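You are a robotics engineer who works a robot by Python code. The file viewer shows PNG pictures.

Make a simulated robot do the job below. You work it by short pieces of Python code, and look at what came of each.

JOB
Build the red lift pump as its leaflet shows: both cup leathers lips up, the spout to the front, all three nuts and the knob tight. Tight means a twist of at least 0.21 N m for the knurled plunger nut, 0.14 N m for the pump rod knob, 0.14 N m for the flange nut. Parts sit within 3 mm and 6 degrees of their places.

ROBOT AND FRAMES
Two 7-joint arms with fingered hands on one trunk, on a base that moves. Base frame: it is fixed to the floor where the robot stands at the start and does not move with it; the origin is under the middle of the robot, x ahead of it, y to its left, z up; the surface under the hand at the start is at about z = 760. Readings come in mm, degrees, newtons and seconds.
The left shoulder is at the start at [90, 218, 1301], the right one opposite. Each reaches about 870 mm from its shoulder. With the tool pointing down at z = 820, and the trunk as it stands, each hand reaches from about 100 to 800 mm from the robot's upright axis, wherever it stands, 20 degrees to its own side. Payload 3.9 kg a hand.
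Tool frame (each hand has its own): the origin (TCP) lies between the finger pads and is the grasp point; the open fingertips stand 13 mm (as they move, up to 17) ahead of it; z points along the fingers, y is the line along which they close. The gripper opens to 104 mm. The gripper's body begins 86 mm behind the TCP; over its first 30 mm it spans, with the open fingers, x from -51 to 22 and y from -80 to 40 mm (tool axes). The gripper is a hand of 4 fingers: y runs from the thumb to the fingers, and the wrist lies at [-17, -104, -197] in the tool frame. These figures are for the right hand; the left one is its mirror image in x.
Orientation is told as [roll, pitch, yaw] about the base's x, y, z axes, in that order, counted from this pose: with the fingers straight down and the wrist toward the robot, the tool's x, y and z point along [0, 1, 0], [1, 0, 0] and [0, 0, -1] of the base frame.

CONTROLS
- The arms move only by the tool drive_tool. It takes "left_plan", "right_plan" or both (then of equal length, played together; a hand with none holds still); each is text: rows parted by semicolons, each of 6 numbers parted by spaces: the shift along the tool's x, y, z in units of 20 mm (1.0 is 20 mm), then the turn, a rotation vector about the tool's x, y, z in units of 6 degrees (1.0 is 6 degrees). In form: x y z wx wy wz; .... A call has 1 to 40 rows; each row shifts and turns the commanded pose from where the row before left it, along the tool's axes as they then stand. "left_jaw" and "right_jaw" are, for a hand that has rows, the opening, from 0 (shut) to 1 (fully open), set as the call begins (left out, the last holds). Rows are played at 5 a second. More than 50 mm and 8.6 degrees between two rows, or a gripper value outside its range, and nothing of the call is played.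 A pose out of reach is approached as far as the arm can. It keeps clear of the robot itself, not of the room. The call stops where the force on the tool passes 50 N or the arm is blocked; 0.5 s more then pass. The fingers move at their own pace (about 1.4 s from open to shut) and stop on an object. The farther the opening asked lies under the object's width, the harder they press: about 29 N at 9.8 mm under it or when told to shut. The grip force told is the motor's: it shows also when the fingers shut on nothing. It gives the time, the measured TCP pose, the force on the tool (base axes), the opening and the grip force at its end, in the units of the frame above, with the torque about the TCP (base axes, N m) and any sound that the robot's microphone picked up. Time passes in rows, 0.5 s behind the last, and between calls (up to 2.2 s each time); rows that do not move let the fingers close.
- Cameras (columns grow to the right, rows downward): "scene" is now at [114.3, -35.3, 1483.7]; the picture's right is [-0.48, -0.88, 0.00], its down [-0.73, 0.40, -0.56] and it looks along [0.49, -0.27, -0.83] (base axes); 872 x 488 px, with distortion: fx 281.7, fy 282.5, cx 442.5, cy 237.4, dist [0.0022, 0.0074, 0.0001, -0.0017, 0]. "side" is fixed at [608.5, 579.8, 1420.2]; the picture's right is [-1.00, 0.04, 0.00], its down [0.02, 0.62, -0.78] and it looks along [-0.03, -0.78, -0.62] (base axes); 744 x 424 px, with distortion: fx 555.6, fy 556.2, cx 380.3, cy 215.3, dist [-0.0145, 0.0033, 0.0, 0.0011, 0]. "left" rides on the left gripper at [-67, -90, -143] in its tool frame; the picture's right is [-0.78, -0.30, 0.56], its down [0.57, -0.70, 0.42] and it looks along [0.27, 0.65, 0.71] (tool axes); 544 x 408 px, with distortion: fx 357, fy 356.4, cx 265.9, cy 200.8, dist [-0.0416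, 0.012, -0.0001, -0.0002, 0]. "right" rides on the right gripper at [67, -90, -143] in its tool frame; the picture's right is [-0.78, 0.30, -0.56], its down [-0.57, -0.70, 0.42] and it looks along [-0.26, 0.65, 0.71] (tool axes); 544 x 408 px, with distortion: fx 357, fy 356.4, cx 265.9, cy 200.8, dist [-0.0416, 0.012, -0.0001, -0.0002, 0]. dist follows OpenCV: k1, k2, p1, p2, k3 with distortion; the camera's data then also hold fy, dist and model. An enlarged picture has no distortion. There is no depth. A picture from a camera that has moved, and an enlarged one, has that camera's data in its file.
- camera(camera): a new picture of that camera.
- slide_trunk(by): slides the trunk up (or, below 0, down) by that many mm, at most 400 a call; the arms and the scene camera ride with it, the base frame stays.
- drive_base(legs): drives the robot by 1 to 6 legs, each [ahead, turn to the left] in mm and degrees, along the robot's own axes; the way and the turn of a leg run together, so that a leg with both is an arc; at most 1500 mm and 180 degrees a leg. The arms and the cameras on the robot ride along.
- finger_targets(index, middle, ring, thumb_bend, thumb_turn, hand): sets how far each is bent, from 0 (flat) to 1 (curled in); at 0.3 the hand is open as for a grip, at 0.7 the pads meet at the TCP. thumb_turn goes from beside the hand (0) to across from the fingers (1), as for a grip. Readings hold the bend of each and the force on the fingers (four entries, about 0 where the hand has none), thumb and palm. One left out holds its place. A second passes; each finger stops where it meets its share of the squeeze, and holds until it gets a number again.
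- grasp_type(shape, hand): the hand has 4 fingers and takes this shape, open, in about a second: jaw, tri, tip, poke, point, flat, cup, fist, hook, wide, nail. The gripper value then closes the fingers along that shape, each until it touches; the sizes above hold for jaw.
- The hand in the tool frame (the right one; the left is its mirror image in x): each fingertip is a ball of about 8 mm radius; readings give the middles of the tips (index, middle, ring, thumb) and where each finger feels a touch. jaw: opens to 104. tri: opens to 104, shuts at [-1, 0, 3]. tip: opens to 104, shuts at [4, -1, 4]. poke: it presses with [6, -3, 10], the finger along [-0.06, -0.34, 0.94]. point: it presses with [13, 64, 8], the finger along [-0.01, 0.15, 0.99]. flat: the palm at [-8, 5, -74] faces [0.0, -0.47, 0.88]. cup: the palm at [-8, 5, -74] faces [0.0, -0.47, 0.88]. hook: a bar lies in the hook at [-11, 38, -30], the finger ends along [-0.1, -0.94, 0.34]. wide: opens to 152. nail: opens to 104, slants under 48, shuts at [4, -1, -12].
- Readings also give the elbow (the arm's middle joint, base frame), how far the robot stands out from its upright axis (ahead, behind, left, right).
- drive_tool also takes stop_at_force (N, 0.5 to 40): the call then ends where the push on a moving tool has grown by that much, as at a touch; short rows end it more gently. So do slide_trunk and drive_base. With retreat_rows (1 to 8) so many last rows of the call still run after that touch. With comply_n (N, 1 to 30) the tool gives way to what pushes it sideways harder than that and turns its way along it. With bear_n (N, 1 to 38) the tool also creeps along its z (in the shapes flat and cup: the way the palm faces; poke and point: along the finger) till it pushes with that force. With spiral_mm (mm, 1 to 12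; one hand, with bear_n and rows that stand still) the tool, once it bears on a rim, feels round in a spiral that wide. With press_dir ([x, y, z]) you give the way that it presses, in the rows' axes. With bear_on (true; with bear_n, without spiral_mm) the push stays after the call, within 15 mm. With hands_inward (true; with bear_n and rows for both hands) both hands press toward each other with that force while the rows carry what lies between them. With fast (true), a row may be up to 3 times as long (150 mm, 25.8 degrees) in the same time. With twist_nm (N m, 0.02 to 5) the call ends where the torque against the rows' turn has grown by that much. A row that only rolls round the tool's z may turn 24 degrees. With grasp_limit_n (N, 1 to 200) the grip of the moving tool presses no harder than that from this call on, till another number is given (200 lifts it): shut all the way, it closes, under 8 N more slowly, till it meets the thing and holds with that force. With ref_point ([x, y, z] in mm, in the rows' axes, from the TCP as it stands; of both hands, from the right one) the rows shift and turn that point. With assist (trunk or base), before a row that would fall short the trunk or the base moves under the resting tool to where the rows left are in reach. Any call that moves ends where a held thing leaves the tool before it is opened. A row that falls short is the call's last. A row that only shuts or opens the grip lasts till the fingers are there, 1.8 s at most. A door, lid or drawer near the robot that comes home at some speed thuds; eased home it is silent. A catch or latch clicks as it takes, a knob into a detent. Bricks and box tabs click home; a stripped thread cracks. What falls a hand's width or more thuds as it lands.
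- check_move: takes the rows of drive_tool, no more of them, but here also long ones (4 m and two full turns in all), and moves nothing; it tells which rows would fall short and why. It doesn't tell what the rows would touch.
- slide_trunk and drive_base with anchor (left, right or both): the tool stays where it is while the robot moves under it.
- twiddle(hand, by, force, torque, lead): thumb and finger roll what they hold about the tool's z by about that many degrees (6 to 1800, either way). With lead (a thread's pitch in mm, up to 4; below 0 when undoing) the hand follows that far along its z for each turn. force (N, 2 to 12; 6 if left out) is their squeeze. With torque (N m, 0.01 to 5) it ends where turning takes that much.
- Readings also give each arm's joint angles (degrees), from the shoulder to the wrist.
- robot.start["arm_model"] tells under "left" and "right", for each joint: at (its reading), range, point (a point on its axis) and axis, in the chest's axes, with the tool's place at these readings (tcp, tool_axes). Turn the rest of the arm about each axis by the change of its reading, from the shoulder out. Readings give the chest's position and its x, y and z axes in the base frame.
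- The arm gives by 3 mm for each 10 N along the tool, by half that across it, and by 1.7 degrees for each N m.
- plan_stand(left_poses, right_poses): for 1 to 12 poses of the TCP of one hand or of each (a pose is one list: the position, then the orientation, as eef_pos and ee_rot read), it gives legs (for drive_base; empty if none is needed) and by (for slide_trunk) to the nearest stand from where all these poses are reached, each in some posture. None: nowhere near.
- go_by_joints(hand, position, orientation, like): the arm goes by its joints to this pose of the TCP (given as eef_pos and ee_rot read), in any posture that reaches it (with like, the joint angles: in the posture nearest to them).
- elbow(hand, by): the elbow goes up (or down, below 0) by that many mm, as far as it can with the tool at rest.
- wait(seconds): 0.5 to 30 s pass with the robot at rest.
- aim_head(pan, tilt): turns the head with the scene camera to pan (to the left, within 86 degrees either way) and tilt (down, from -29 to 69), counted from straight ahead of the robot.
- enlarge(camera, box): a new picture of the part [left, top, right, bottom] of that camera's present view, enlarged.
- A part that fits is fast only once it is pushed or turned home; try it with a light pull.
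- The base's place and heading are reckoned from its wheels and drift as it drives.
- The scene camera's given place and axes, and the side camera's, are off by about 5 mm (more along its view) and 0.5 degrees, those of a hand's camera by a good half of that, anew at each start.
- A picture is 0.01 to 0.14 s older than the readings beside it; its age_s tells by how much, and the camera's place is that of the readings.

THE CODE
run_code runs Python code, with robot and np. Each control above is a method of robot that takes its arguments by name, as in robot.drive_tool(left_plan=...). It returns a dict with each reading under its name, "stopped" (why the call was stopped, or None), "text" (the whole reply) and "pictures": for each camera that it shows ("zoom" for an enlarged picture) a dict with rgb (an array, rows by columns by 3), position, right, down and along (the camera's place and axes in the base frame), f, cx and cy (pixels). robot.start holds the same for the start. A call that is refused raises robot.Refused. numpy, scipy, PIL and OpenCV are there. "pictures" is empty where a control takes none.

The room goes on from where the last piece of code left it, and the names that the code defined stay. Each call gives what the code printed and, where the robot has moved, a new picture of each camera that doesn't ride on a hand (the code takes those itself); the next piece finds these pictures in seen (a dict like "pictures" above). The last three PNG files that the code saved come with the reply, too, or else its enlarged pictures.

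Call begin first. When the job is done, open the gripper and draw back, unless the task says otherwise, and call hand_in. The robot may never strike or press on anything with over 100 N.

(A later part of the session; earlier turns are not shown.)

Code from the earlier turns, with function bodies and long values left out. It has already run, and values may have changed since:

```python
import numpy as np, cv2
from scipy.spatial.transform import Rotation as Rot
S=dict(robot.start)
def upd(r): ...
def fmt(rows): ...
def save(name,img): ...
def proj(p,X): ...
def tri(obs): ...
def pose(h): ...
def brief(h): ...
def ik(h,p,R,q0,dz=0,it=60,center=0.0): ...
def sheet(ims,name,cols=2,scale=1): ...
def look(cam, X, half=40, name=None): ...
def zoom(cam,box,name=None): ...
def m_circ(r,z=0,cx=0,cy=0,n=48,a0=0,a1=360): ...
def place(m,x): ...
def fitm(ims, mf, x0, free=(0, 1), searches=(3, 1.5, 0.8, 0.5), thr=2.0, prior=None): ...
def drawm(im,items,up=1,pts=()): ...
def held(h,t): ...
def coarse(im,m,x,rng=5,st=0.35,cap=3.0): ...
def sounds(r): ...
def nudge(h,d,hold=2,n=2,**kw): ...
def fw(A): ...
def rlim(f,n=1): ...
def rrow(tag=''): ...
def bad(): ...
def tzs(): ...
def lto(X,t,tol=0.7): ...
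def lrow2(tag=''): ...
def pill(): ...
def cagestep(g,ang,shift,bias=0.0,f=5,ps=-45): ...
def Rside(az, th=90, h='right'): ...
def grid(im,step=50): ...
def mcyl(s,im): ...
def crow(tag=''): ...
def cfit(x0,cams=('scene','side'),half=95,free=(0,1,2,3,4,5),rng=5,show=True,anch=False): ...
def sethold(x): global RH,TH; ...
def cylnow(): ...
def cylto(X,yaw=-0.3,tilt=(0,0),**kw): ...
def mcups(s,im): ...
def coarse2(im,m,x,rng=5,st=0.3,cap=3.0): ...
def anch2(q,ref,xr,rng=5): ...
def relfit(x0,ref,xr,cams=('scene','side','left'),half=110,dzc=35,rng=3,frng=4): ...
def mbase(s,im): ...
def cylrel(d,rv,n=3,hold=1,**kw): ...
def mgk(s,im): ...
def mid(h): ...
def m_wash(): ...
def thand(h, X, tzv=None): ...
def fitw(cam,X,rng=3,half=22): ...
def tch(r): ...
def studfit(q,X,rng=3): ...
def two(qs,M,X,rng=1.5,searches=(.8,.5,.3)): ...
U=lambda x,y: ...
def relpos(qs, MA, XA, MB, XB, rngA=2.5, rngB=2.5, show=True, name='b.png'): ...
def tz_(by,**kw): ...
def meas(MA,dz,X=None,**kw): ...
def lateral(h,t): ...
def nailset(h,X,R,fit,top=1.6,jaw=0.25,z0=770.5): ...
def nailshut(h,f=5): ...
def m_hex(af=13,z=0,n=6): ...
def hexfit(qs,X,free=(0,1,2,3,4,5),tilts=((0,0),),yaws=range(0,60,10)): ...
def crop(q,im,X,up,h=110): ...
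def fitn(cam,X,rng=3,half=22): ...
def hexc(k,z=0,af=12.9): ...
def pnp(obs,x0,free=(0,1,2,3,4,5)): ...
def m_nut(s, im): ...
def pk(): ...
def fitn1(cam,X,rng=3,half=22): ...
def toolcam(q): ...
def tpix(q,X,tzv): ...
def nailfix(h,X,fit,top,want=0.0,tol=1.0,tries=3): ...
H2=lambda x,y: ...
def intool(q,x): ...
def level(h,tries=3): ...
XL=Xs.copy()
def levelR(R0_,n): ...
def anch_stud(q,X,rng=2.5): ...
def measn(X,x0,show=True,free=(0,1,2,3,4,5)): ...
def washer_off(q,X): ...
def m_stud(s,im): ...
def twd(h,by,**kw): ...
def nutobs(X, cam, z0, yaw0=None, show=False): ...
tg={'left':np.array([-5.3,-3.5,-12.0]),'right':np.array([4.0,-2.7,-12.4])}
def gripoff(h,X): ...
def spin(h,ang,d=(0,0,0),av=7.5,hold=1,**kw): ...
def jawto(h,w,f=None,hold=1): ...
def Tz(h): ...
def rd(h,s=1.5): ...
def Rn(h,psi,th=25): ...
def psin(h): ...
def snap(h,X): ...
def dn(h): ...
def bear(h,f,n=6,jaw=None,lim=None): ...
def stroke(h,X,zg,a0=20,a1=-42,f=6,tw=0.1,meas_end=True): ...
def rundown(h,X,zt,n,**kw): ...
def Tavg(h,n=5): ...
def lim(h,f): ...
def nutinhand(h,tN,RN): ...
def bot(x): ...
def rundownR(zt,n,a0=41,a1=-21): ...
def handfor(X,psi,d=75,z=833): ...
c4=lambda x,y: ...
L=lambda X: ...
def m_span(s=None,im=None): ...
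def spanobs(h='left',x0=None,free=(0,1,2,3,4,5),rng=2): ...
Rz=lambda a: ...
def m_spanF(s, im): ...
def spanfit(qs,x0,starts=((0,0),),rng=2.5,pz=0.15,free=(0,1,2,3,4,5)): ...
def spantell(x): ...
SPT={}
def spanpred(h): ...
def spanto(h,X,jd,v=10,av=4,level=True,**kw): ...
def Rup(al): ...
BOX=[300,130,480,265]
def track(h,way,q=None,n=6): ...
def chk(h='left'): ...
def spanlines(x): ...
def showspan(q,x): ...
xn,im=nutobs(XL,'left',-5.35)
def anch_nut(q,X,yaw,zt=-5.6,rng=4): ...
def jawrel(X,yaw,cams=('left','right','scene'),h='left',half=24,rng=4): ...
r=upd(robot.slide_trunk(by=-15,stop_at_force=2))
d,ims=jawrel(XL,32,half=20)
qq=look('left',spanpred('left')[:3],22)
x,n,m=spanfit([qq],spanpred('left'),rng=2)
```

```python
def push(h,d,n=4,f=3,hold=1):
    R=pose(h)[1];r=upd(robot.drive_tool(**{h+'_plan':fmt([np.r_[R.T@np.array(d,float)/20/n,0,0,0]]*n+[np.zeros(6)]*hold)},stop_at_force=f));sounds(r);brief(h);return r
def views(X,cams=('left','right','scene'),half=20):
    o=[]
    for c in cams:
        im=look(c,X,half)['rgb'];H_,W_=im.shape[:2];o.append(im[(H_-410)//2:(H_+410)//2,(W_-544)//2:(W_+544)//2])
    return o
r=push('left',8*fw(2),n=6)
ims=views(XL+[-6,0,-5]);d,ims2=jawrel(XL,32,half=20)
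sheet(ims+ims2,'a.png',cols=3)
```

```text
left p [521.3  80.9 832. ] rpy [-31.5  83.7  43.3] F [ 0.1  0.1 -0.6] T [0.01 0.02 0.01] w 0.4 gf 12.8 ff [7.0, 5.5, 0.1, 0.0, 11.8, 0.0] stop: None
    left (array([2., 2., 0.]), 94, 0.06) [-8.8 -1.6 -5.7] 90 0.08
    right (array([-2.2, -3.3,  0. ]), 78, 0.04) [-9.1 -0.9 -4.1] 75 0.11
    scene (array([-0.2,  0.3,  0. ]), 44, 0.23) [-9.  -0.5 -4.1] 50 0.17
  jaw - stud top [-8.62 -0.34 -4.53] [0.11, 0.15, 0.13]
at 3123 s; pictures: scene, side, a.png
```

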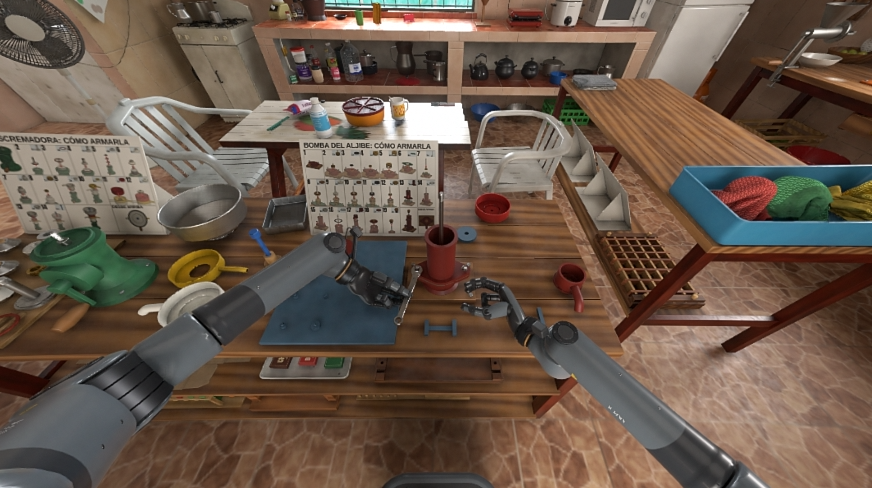

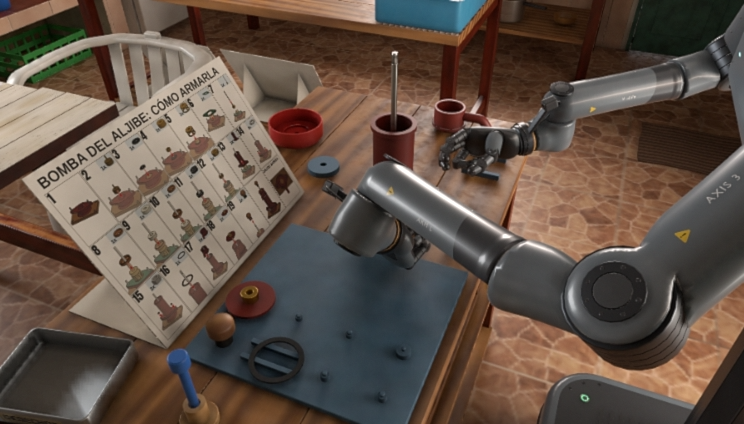

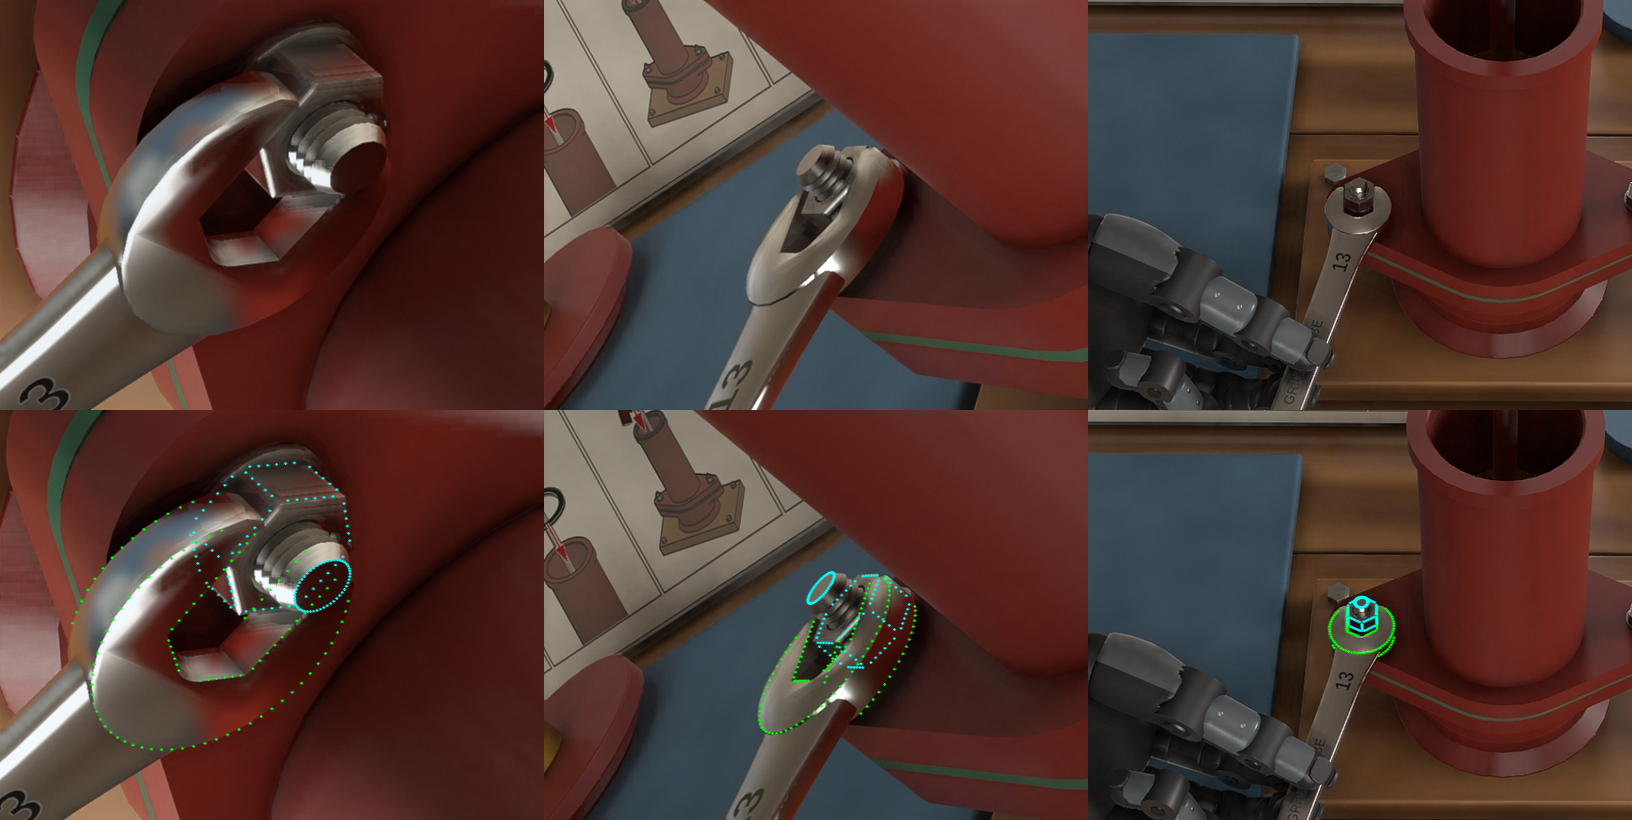

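```python
tz_(-1.0)
r=push('left',8.3*fw(2),n=6,f=2.5)
ims=views(XL+[-4,0,-5]);d,ims2=jawrel(XL,32,half=20)
print(Tavg('left',3) if False else '',tch(S))
sheet(ims+ims2,'a.png',cols=3)
```

```text
left p [527.2  79.3 830.1] rpy [-31.1  83.7  43.4] F [ 0.3 -1.  -0.9] T [-0.01  0.03 -0.03] w 1.2 gf 12.8 ff [7.2, 5.0, 0.0, 0.1, 11.5, 0.0] stop: None
    left (array([1.7, 0.1, 0. ]), 97, 0.06) [-1.   0.2 -5.8] 94 0.09
    right (array([2.2, 1.1, 0. ]), 84, 0.04) [-0.5  0.9 -6.1] 53 0.15
    scene (array([-0.1,  0.4,  0. ]), 56, 0.18) [ 0.2 -0.2 -6.1] 41 0.18
  jaw - stud top [-0.82  0.11 -5.65] [0.27, 0.38, 0.64]
 ['left_touch: [[-8.0, 2.4, 2.5], [11.1, 1.8, 2.4], -, [-0.2, -2.1, 3.1]]']
at 3125 s; pictures: scene, side, a.png
```

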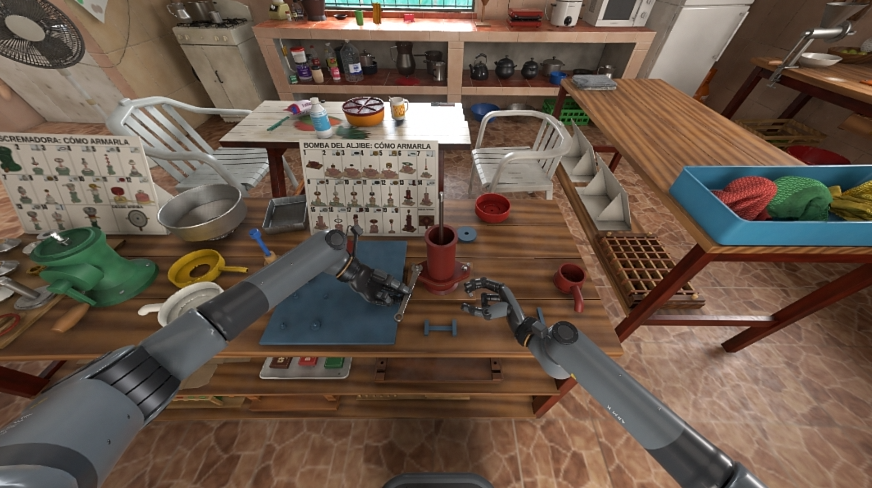

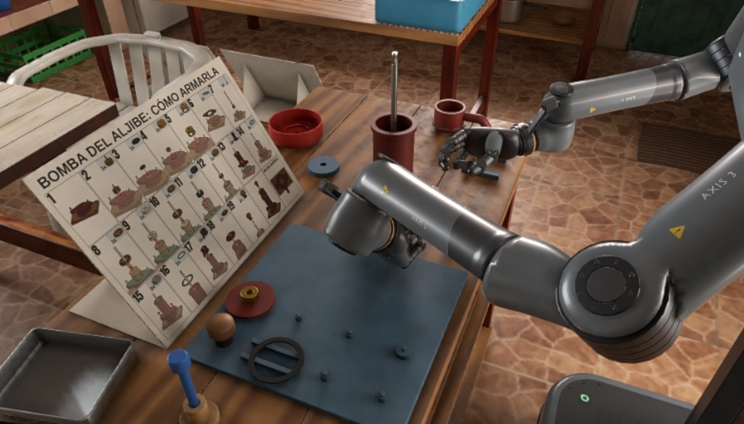

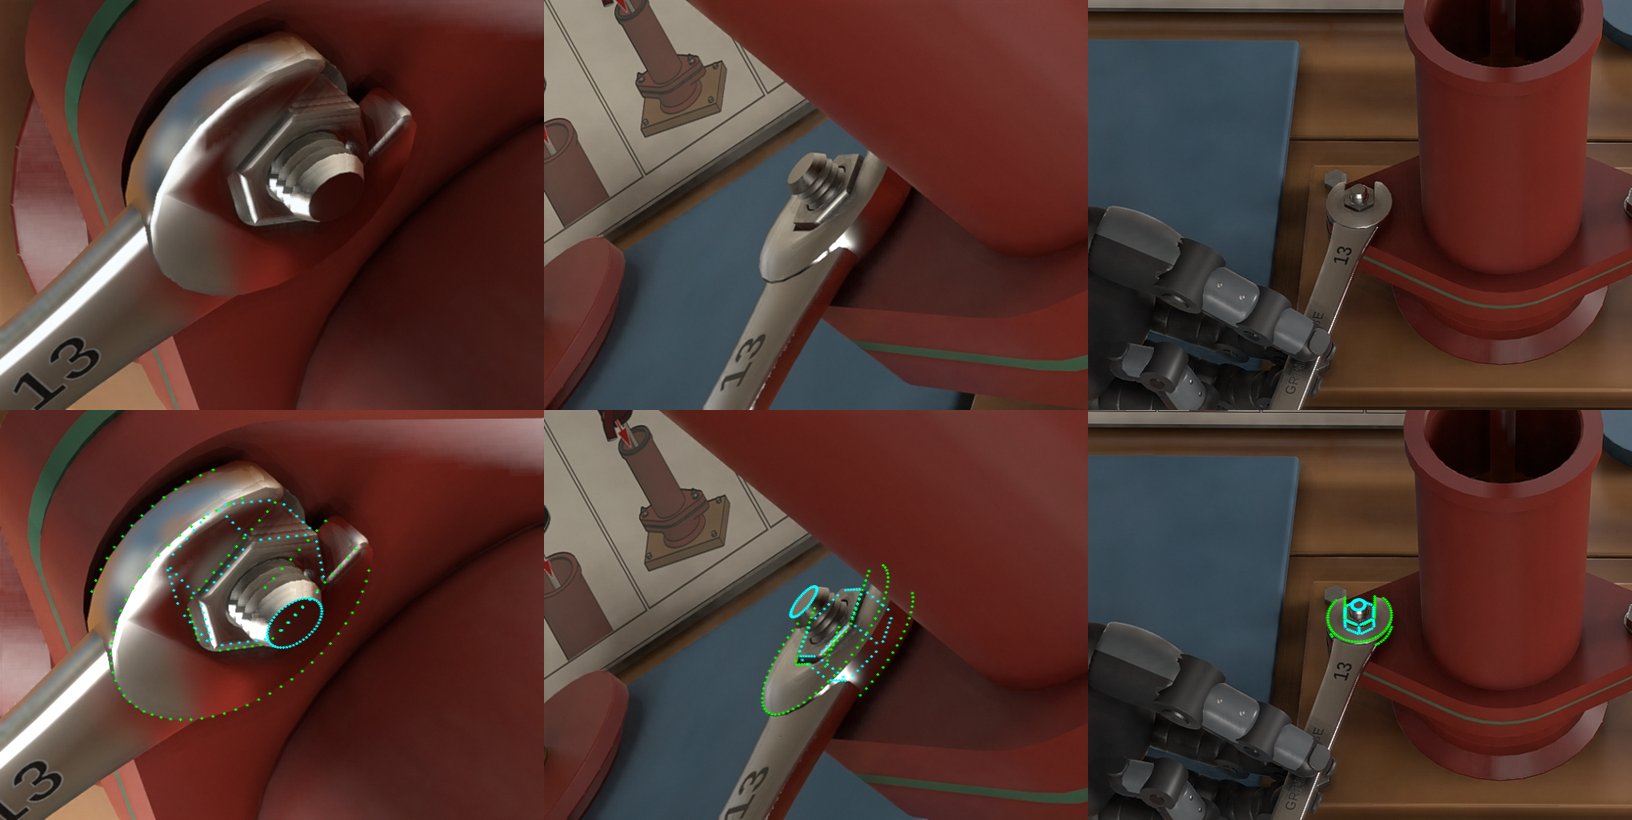

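```python
tg['left']=SPT['left'][0]+np.array([-0.3,0,0])
def Tm(h,n=3):
    t,f=Tavg(h,n);return t,f
T0,F0=Tm('left',4);print('zero',round(T0,3),F0.round(2))
def turnstep(h,a,T0):
    r=spin(h,a,av=1.5,hold=1,stop_at_force=8);t,f=Tm(h,2);x=spanpred(h);Rm=Rot.from_rotvec(np.radians(x[3:6])).as_matrix()
    print('jaw',np.degrees(np.arctan2(Rm[1,0],Rm[0,0])).round(1),'head',x[:3].round(1),'T',round(t-T0,3),'F',f.round(1),S[h+'_finger forces'],r.get('stopped') or '');return t-T0
ims=[]
for k in range(5):
    t=turnstep('left',-3,T0);ims.append(zoom('left',BOX)['rgb'])
    if t>0.2: break
sheet(ims,'a.png',cols=3)
```

```text
zero -0.001 [-1.05  0.31 -0.8 ]
jaw 0.5 head [607.6  59.3 833. ] T 0.066 F [-2.4  0.2 -0.9] [7.3, 4.8, 0.0, 0.0, 11.4, 0.1] 
jaw -2.7 head [606.5  59.1 833. ] T 0.003 F [-2.7  0.8 -0.4] [7.0, 5.1, 0.1, 0.0, 11.4, 0.0] 
jaw -5.4 head [607.5  59.3 833.1] T 0.059 F [-2.9  0.5 -1. ] [7.1, 5.0, 0.1, 0.0, 11.2, 0.0] 
jaw -8.5 head [607.2  58.  832.1] T 0.019 F [-2.1  0.8 -0.8] [7.0, 5.1, 0.1, 0.1, 11.4, 0.0] 
jaw -11.4 head [606.   58.9 832.3] T 0.009 F [-1.3  0.5 -0.5] [7.2, 5.0, 0.0, 0.0, 11.4, 0.1]
at 3136 s; pictures: scene, side, a.png
```

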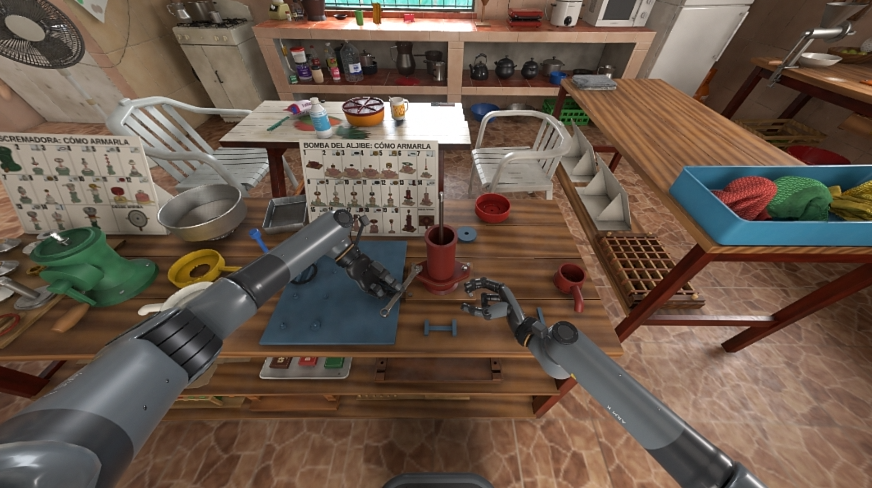

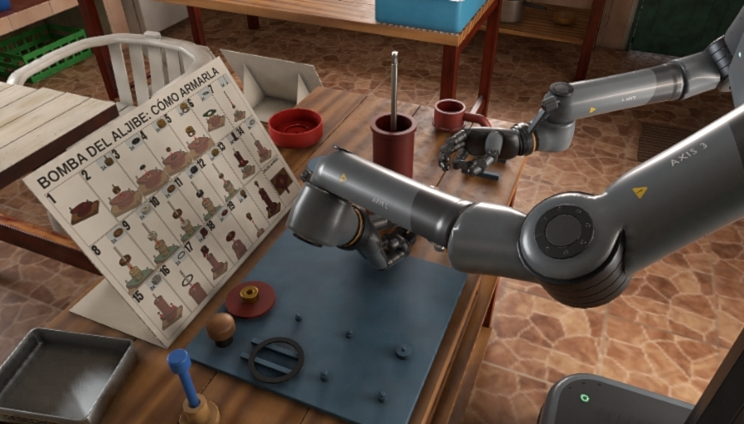

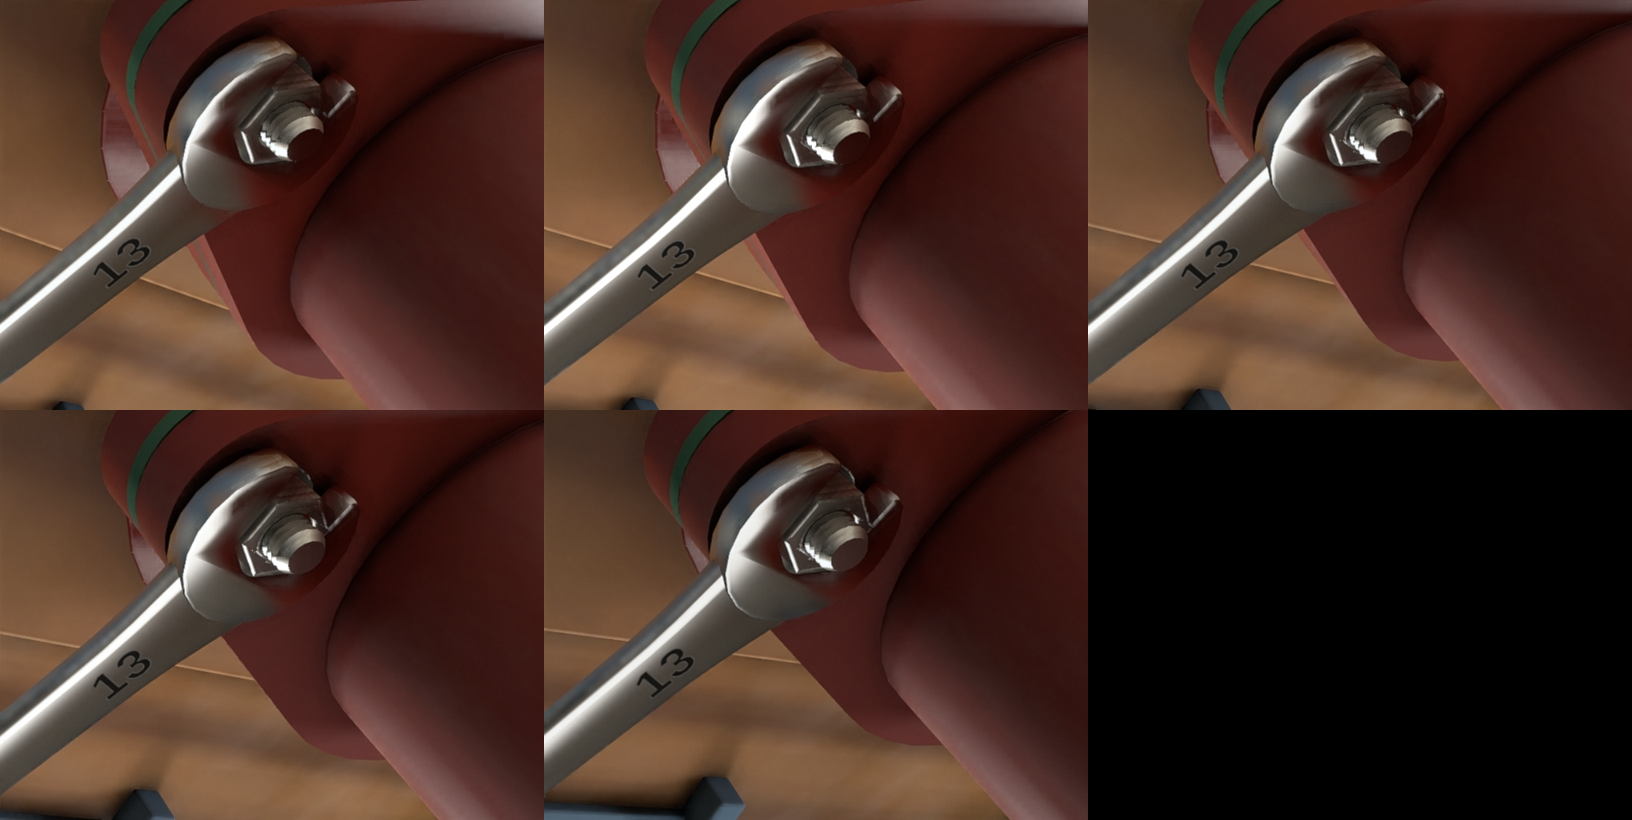

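```python
print(S['left_joint angles'],S['chest position'])
p,R=pose('left');Hc=held('left',tg['left'])
for a in (-10,-15,-20,-30,-40):
    R1=Rz(a)@R;p1=Hc-R1@tg['left']
    o=[]
    for dz in (0,-60,-120):
        q,e,m,pts=ik('left',p1,R1,S['left_joint angles'],dz);o.append((q.round(0).tolist(),round(e,1),round(m)))
    print(a,p1.round(0),o)
save('a.png',look('scene',p,80)['rgb'])
```

```text
[41.2, 35.2, -42.8, 63.7, 101.5, -86.0, 77.2] [-0.2, -0.7, 1229.8]
-10 [543. 110. 830.] [([51.0, 28.0, -45.0, 44.0, 100.0, -95.0, 63.0], np.float64(0.0), 20), ([49.0, 36.0, -43.0, 60.0, 104.0, -97.0, 73.0], np.float64(0.0), 18), ([49.0, 40.0, -40.0, 70.0, 107.0, -100.0, 81.0], np.float64(0.0), 15)]
-15 [548. 115. 830.] [([59.0, 17.0, -40.0, 21.0, 91.0, -100.0, 50.0], np.float64(1.1), 15), ([53.0, 32.0, -44.0, 51.0, 102.0, -101.0, 66.0], np.float64(0.0), 14), ([53.0, 37.0, -41.0, 62.0, 106.0, -104.0, 75.0], np.float64(0.0), 11)]
-20 [553. 120. 830.] [([61.0, 16.0, -44.0, 18.0, 91.0, -103.0, 45.0], np.float64(23.2), 12), ([59.0, 26.0, -47.0, 37.0, 100.0, -105.0, 57.0], np.float64(0.0), 10), ([58.0, 34.0, -43.0, 53.0, 105.0, -108.0, 68.0], np.float64(0.0), 7)]
-30 [565. 128. 830.] [([64.0, 15.0, -50.0, 18.0, 91.0, -106.0, 39.0], np.float64(49.5), 9), ([68.0, 16.0, -46.0, 18.0, 91.0, -111.0, 41.0], np.float64(29.3), 4), ([67.0, 22.0, -42.0, 31.0, 93.0, -115.0, 50.0], np.float64(5.0), 0)]
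-40 [577. 135. 830.] [([66.0, 15.0, -56.0, 18.0, 91.0, -109.0, 32.0], np.float64(73.6), 6), ([70.0, 16.0, -53.0, 18.0, 91.0, -114.0, 34.0], np.float64(54.7), 1), ([74.0, 17.0, -49.0, 19.0, 92.0, -115.0, 38.0], np.float64(33.0), 0)]
at 3136 s; pictures: a.png
```

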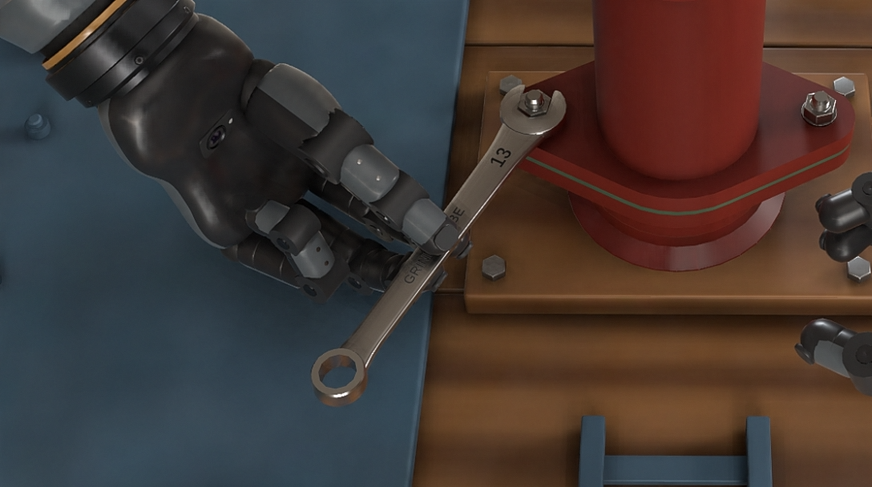

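```python
ims=[]
for k in range(3):
    t=turnstep('left',-3.2,T0);ims.append(zoom('left',BOX)['rgb'])
    if t>0.2: break
print(S['left_joint angles'],S['chest position'])
sheet(ims,'a.png',cols=3)
```

```text
jaw -14.7 head [606.2  58.2 833.1] T 0.011 F [-1.2  0.7 -1. ] [7.2, 4.9, 0.0, 0.0, 11.3, 0.0] 
jaw -18.1 head [606.8  59.5 833.6] T -0.002 F [-2.3  1.3 -0.9] [7.0, 5.1, 0.1, 0.0, 11.4, 0.1] 
jaw -21.3 head [606.8  59.1 831.7] T 0.016 F [-2.8  1.8 -0.7] [7.1, 5.1, 0.0, 0.1, 11.4, 0.0] 
[50.6, 27.3, -44.8, 43.7, 100.1, -95.0, 62.9] [-0.4, -0.4, 1229.8]
at 3143 s; pictures: scene, side, a.png
```

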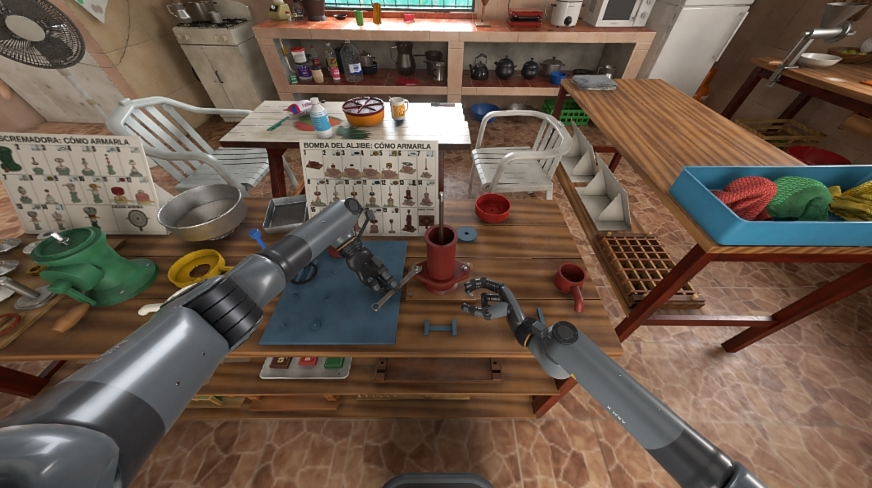

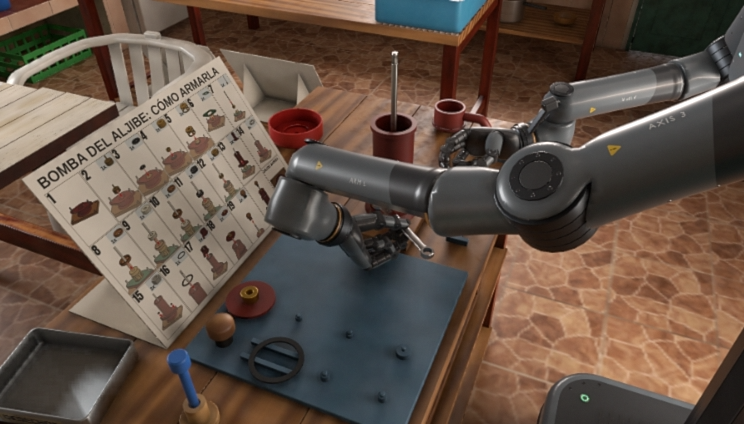

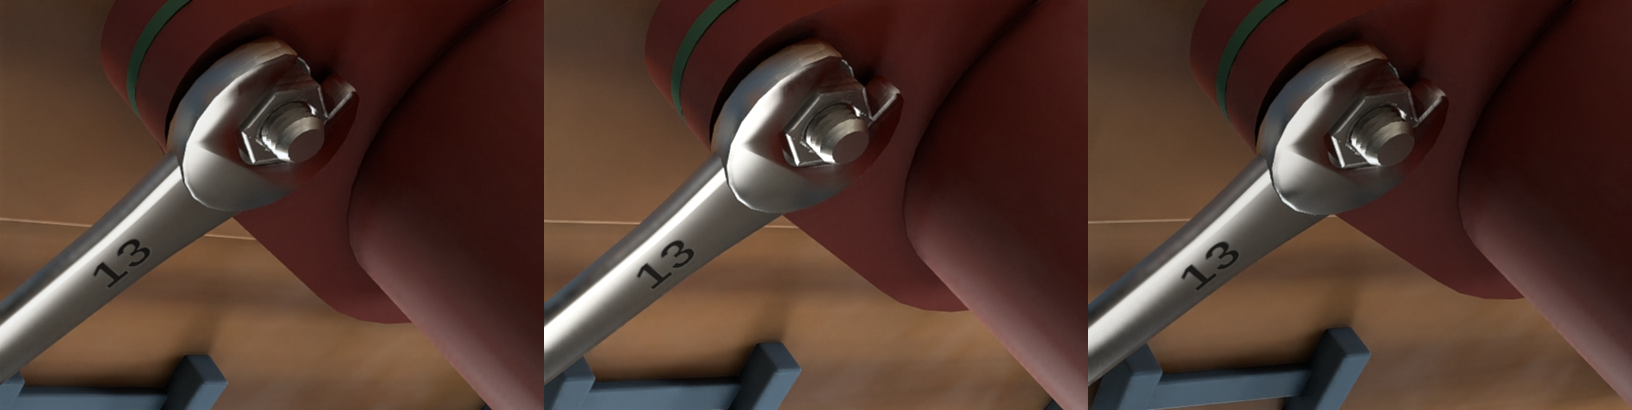

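```python
def jdir(h='left'):
    Rm=pose(h)[1]@SPT[h][1];return np.degrees(np.arctan2(Rm[1,0],Rm[0,0]))
def spanupd(h='left'):
    xp=spanpred(h);qq=look(h,xp[:3],22);x,n,m=spanfit([qq],xp,rng=2,pz=0.05);t=intool(qq,x)
    print('  in tool',t[0].round(1),n,m,end='');spantell(x)
    if n>70: SPT[h]=t
    return drawm(qq,[(m_spanF,x)])
spin('left',2.0,av=1,hold=1)
r=push('left',-19*fw(jdir()),n=6,f=3)
r=upd(robot.slide_trunk(by=-80,anchor='both'));print(r['stopped']);brief('left');brief('right');print(S['left_joint angles'],S['chest position'])
im0=spanupd()
xn,im=nutobs(XL,'left',-5.6);xn2,im2=nutobs(XL,'right',-5.6)
sheet([im0,im,im2],'a.png',cols=3)
```

```text
left p [524.7 113.4 829.6] rpy [-31.7  83.8  20.7] F [ 0.3 -0.3 -1.2] T [ 0.02 -0.01  0.01] w 0.0 gf 12.7 ff [7.0, 4.9, 0.0, 0.0, 11.2, 0.1] stop: None
None
left p [526.  114.3 830.6] rpy [-31.5  83.9  20.7] F [ 0.1  0.3 -0.3] T [ 0.01  0.   -0.01] w 0.0 gf 12.9 ff [7.1, 4.9, 0.0, 0.1, 11.2, 0.1] stop: None
right p [498.8 -69.6 855.3] rpy [ 80.   -0.4 -11.9] F [-1.1  0.1  0. ] T [-0.04  0.02  0.  ] w 35.6 gf 0.0 ff [0.1, 0.1, 0.1, 0.0, 0.0, 0.1] stop: None
[44.2, 42.1, -40.9, 73.4, 106.4, -94.9, 80.4] [0.3, 0.4, 1150.5]
  in tool [-81.    1.9   0.2] 106 0.06  head [588.4  65.5 833.5] jaw dir -22.1 ring end up -0.4 roll 1.0
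  nut top -5.46 yaw 9.7 0.7 (array([1.1, 0.9, 0. ]), 91, 0.09)
  nut top -5.29 yaw 9.8 0.79 (array([2., 1., 0.]), 95, 0.04)
at 3147 s; pictures: scene, side, a.png
```

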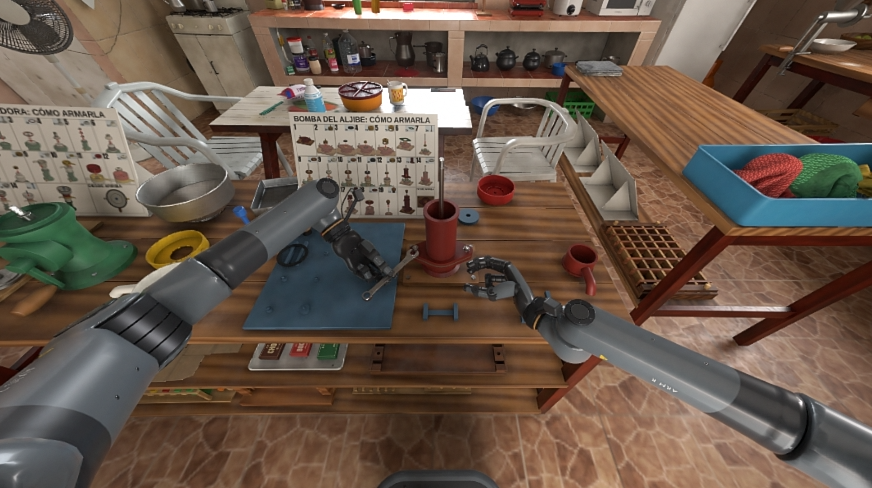

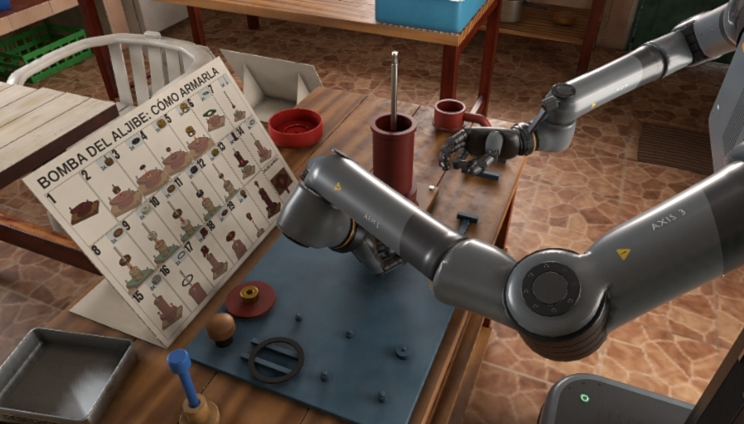

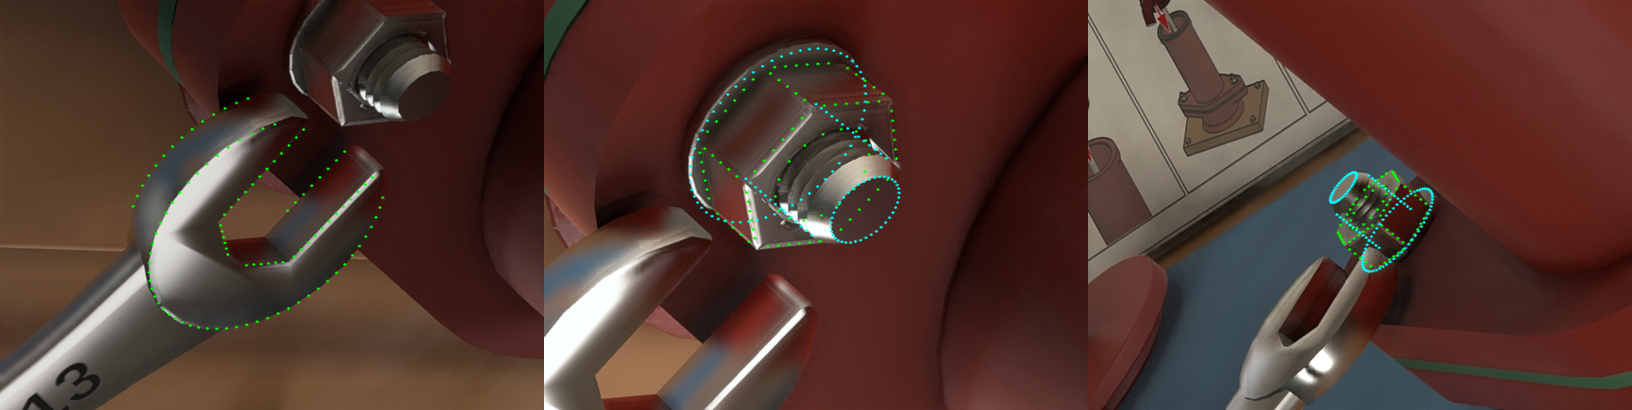

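```python
def align(X,yaw,jd,cams=('left','right','scene'),dist=16.5,zt=-5.3,tol=0.4,it=4):
    e,l=fw(jd),fw(jd+90)
    for k in range(it):
        d,ims=jawrel(X,yaw,cams,half=20);al,la,dz=d@e,d@l,d[2]-zt;print('  along',al.round(1),'side',la.round(2),'up',dz.round(2),'jaw',jdir().round(1))
        if abs(la)<tol and abs(dz)<0.55 and al>-dist-2: return al,ims
        if abs(la)>=tol or al<-dist-2: nudge('left',-la*l+max(0,-dist-al)*e,n=2,hold=2,stop_at_force=3)
        if abs(dz)>=0.55: tz_(-dz)
    raise RuntimeError('not aligned')
def insert(X,yaw,jd,cams=('left','right','scene'),**kw):
    al,ims=align(X,yaw,jd,cams,**kw)
    r=push('left',(-al-0.6)*fw(jd),n=9,f=2.5)
    d,ims2=jawrel(X,yaw,cams,half=20);tg['left']=SPT['left'][0].copy()
    return d,ims+ims2
spanto('left',XL+[0,0,-5.0]-19*fw(-20.3),-20.3,v=5)
d,ims=insert(XL,9.7,-20.3)
sheet(ims,'a.png',cols=3)
```

```text
at [587.2  65.1 832.4] F [-0.4  0.1 -0.7] [42.6, 43.8, -40.6, 77.2, 105.9, -92.9, 83.3] 
    left (array([1.7, 0.2, 0. ]), 97, 0.06) [-20.    6.6  -5. ] 96 0.06
    right (array([2. , 0.8, 0. ]), 84, 0.05) [-19.9   7.2  -5.8] 82 0.1
    scene (array([-0.1, -0. ,  0. ]), 71, 0.15) [-20.2   6.4  -5.8] 46 0.24
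  jaw - stud top [-20.42   6.3   -5.46] [0.21, 0.17, 0.05]
  along -21.3 side -1.18 up -0.16 jaw -20.3
    left (array([2.7, 0.1, 0. ]), 96, 0.04) [-15.8   6.3  -5.9] 95 0.06
    right (array([2.1, 1. , 0. ]), 80, 0.05) [-16.6   5.8  -5.5] 88 0.08
    scene (array([-0.1,  0.1,  0. ]), 62, 0.15) [-16.8   6.7  -5.5] 48 0.19
  jaw - stud top [-16.01   6.57  -5.97] [0.33, 0.09, 0.36]
  along -17.3 side 0.61 up -0.67 jaw -20.4
    left (array([ 2.6, -0.8,  0. ]), 102, 0.05) [-15.    5.8  -4.3] 101 0.07
    right (array([-1.5, -2.3,  0. ]), 81, 0.05) [-16.3   3.8  -4.2] 91 0.06
    scene (array([-0.2,  0.3,  0. ]), 63, 0.16) [-16.7   5.4  -4.2] 51 0.15
  jaw - stud top [-15.42   5.28  -4.97] [0.16, 0.37, 0.51]
  along -16.3 side -0.39 up 0.33 jaw -20.4
left p [542.9 108.1 831.7] rpy [-26.3  82.6  27.8] F [-0.7  0.1 -0.9] T [0.01 0.02 0.  ] w 0.0 gf 12.9 ff [6.9, 4.9, 0.0, 0.0, 11.2, 0.0] stop: None
    left (array([ 1.3, -0. ,  0. ]), 90, 0.04) [-1.4  0.4 -4.9] 88 0.06
    right (array([-1.5, -2.3,  0. ]), 82, 0.05) [-2.8 -1.3 -3.8] 71 0.13
    scene (array([-0.2,  0.1,  0. ]), 63, 0.09) [-1.6  0.5 -3.8] 53 0.17
  jaw - stud top [-1.09  0.57 -4.63] [0.13, 0.1, 0.15]
at 3153 s; pictures: scene, side, a.png
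```

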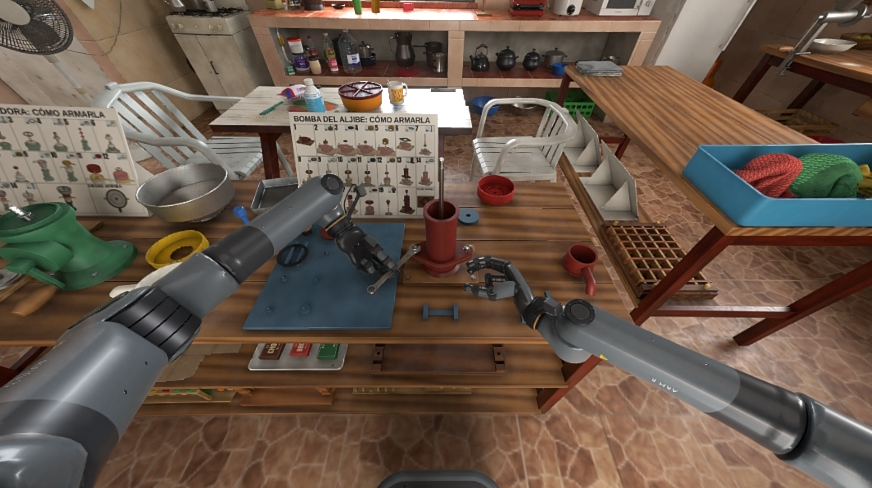

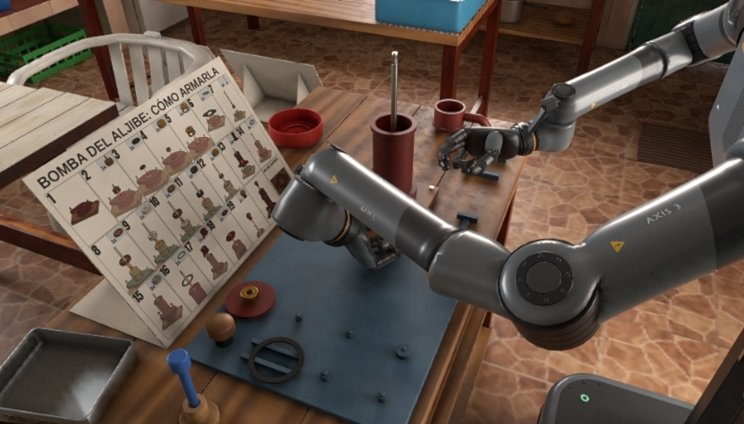

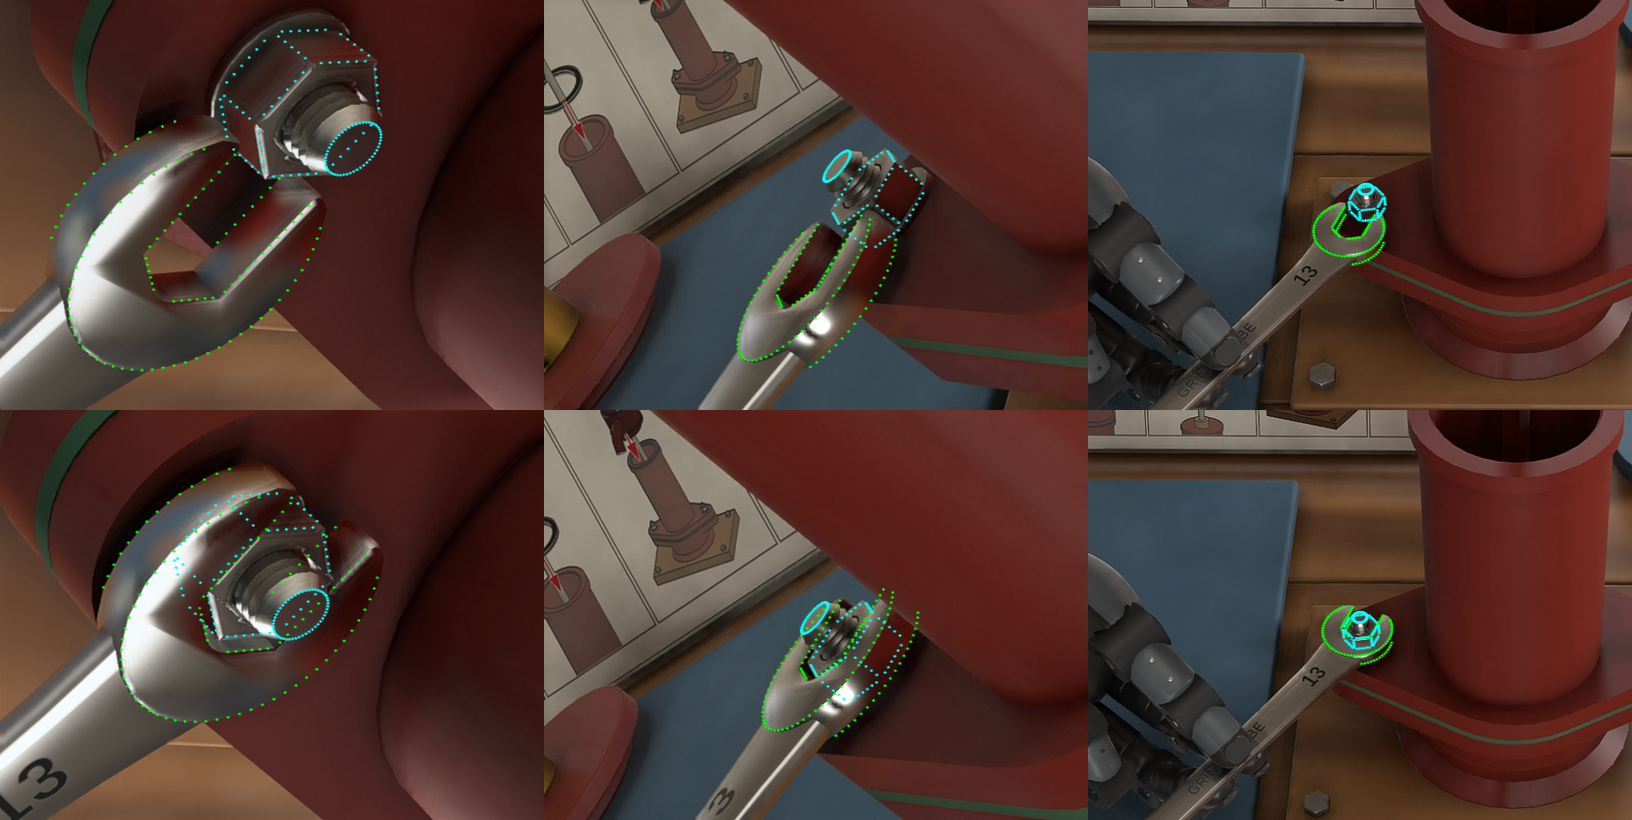

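```python
tz_(-0.7)
ims=[]
for k in range(4):
    t=turnstep('left',-3.6,T0);ims.append(zoom('left',BOX)['rgb']);print('    ',S['left_joint angles'])
    if t>0.2 or S['left_joint angles'][3]<28: break
sheet(ims,'a.png',cols=2)
```

```text
jaw -23.7 head [606.4  59.2 834.5] T 0.067 F [ 0.  -1.7 -0.9] [7.0, 5.2, 0.0, 0.1, 11.3, 0.1] 
     [48.4, 38.5, -41.9, 66.0, 104.6, -96.9, 77.3]
jaw -27.4 head [607.   59.7 832.7] T 0.178 F [-1.8 -1.9 -1. ] [6.8, 5.1, 0.0, 0.0, 11.4, 0.0] 
     [51.6, 35.9, -43.1, 59.8, 103.7, -100.3, 72.7]
jaw -31.0 head [608.5  59.9 835.1] T 0.147 F [-0.8 -2.5 -0.8] [6.8, 5.1, 0.0, 0.0, 11.3, 0.0] 
     [54.9, 32.9, -44.2, 52.8, 102.6, -103.4, 67.4]
jaw -34.8 head [608.   59.8 834. ] T 0.196 F [-0.8 -3.  -1. ] [7.0, 5.0, 0.0, 0.0, 11.0, 0.0] 
     [58.4, 29.5, -45.4, 45.1, 101.0, -106.1, 61.5]
at 3162 s; pictures: scene, side, a.png
```

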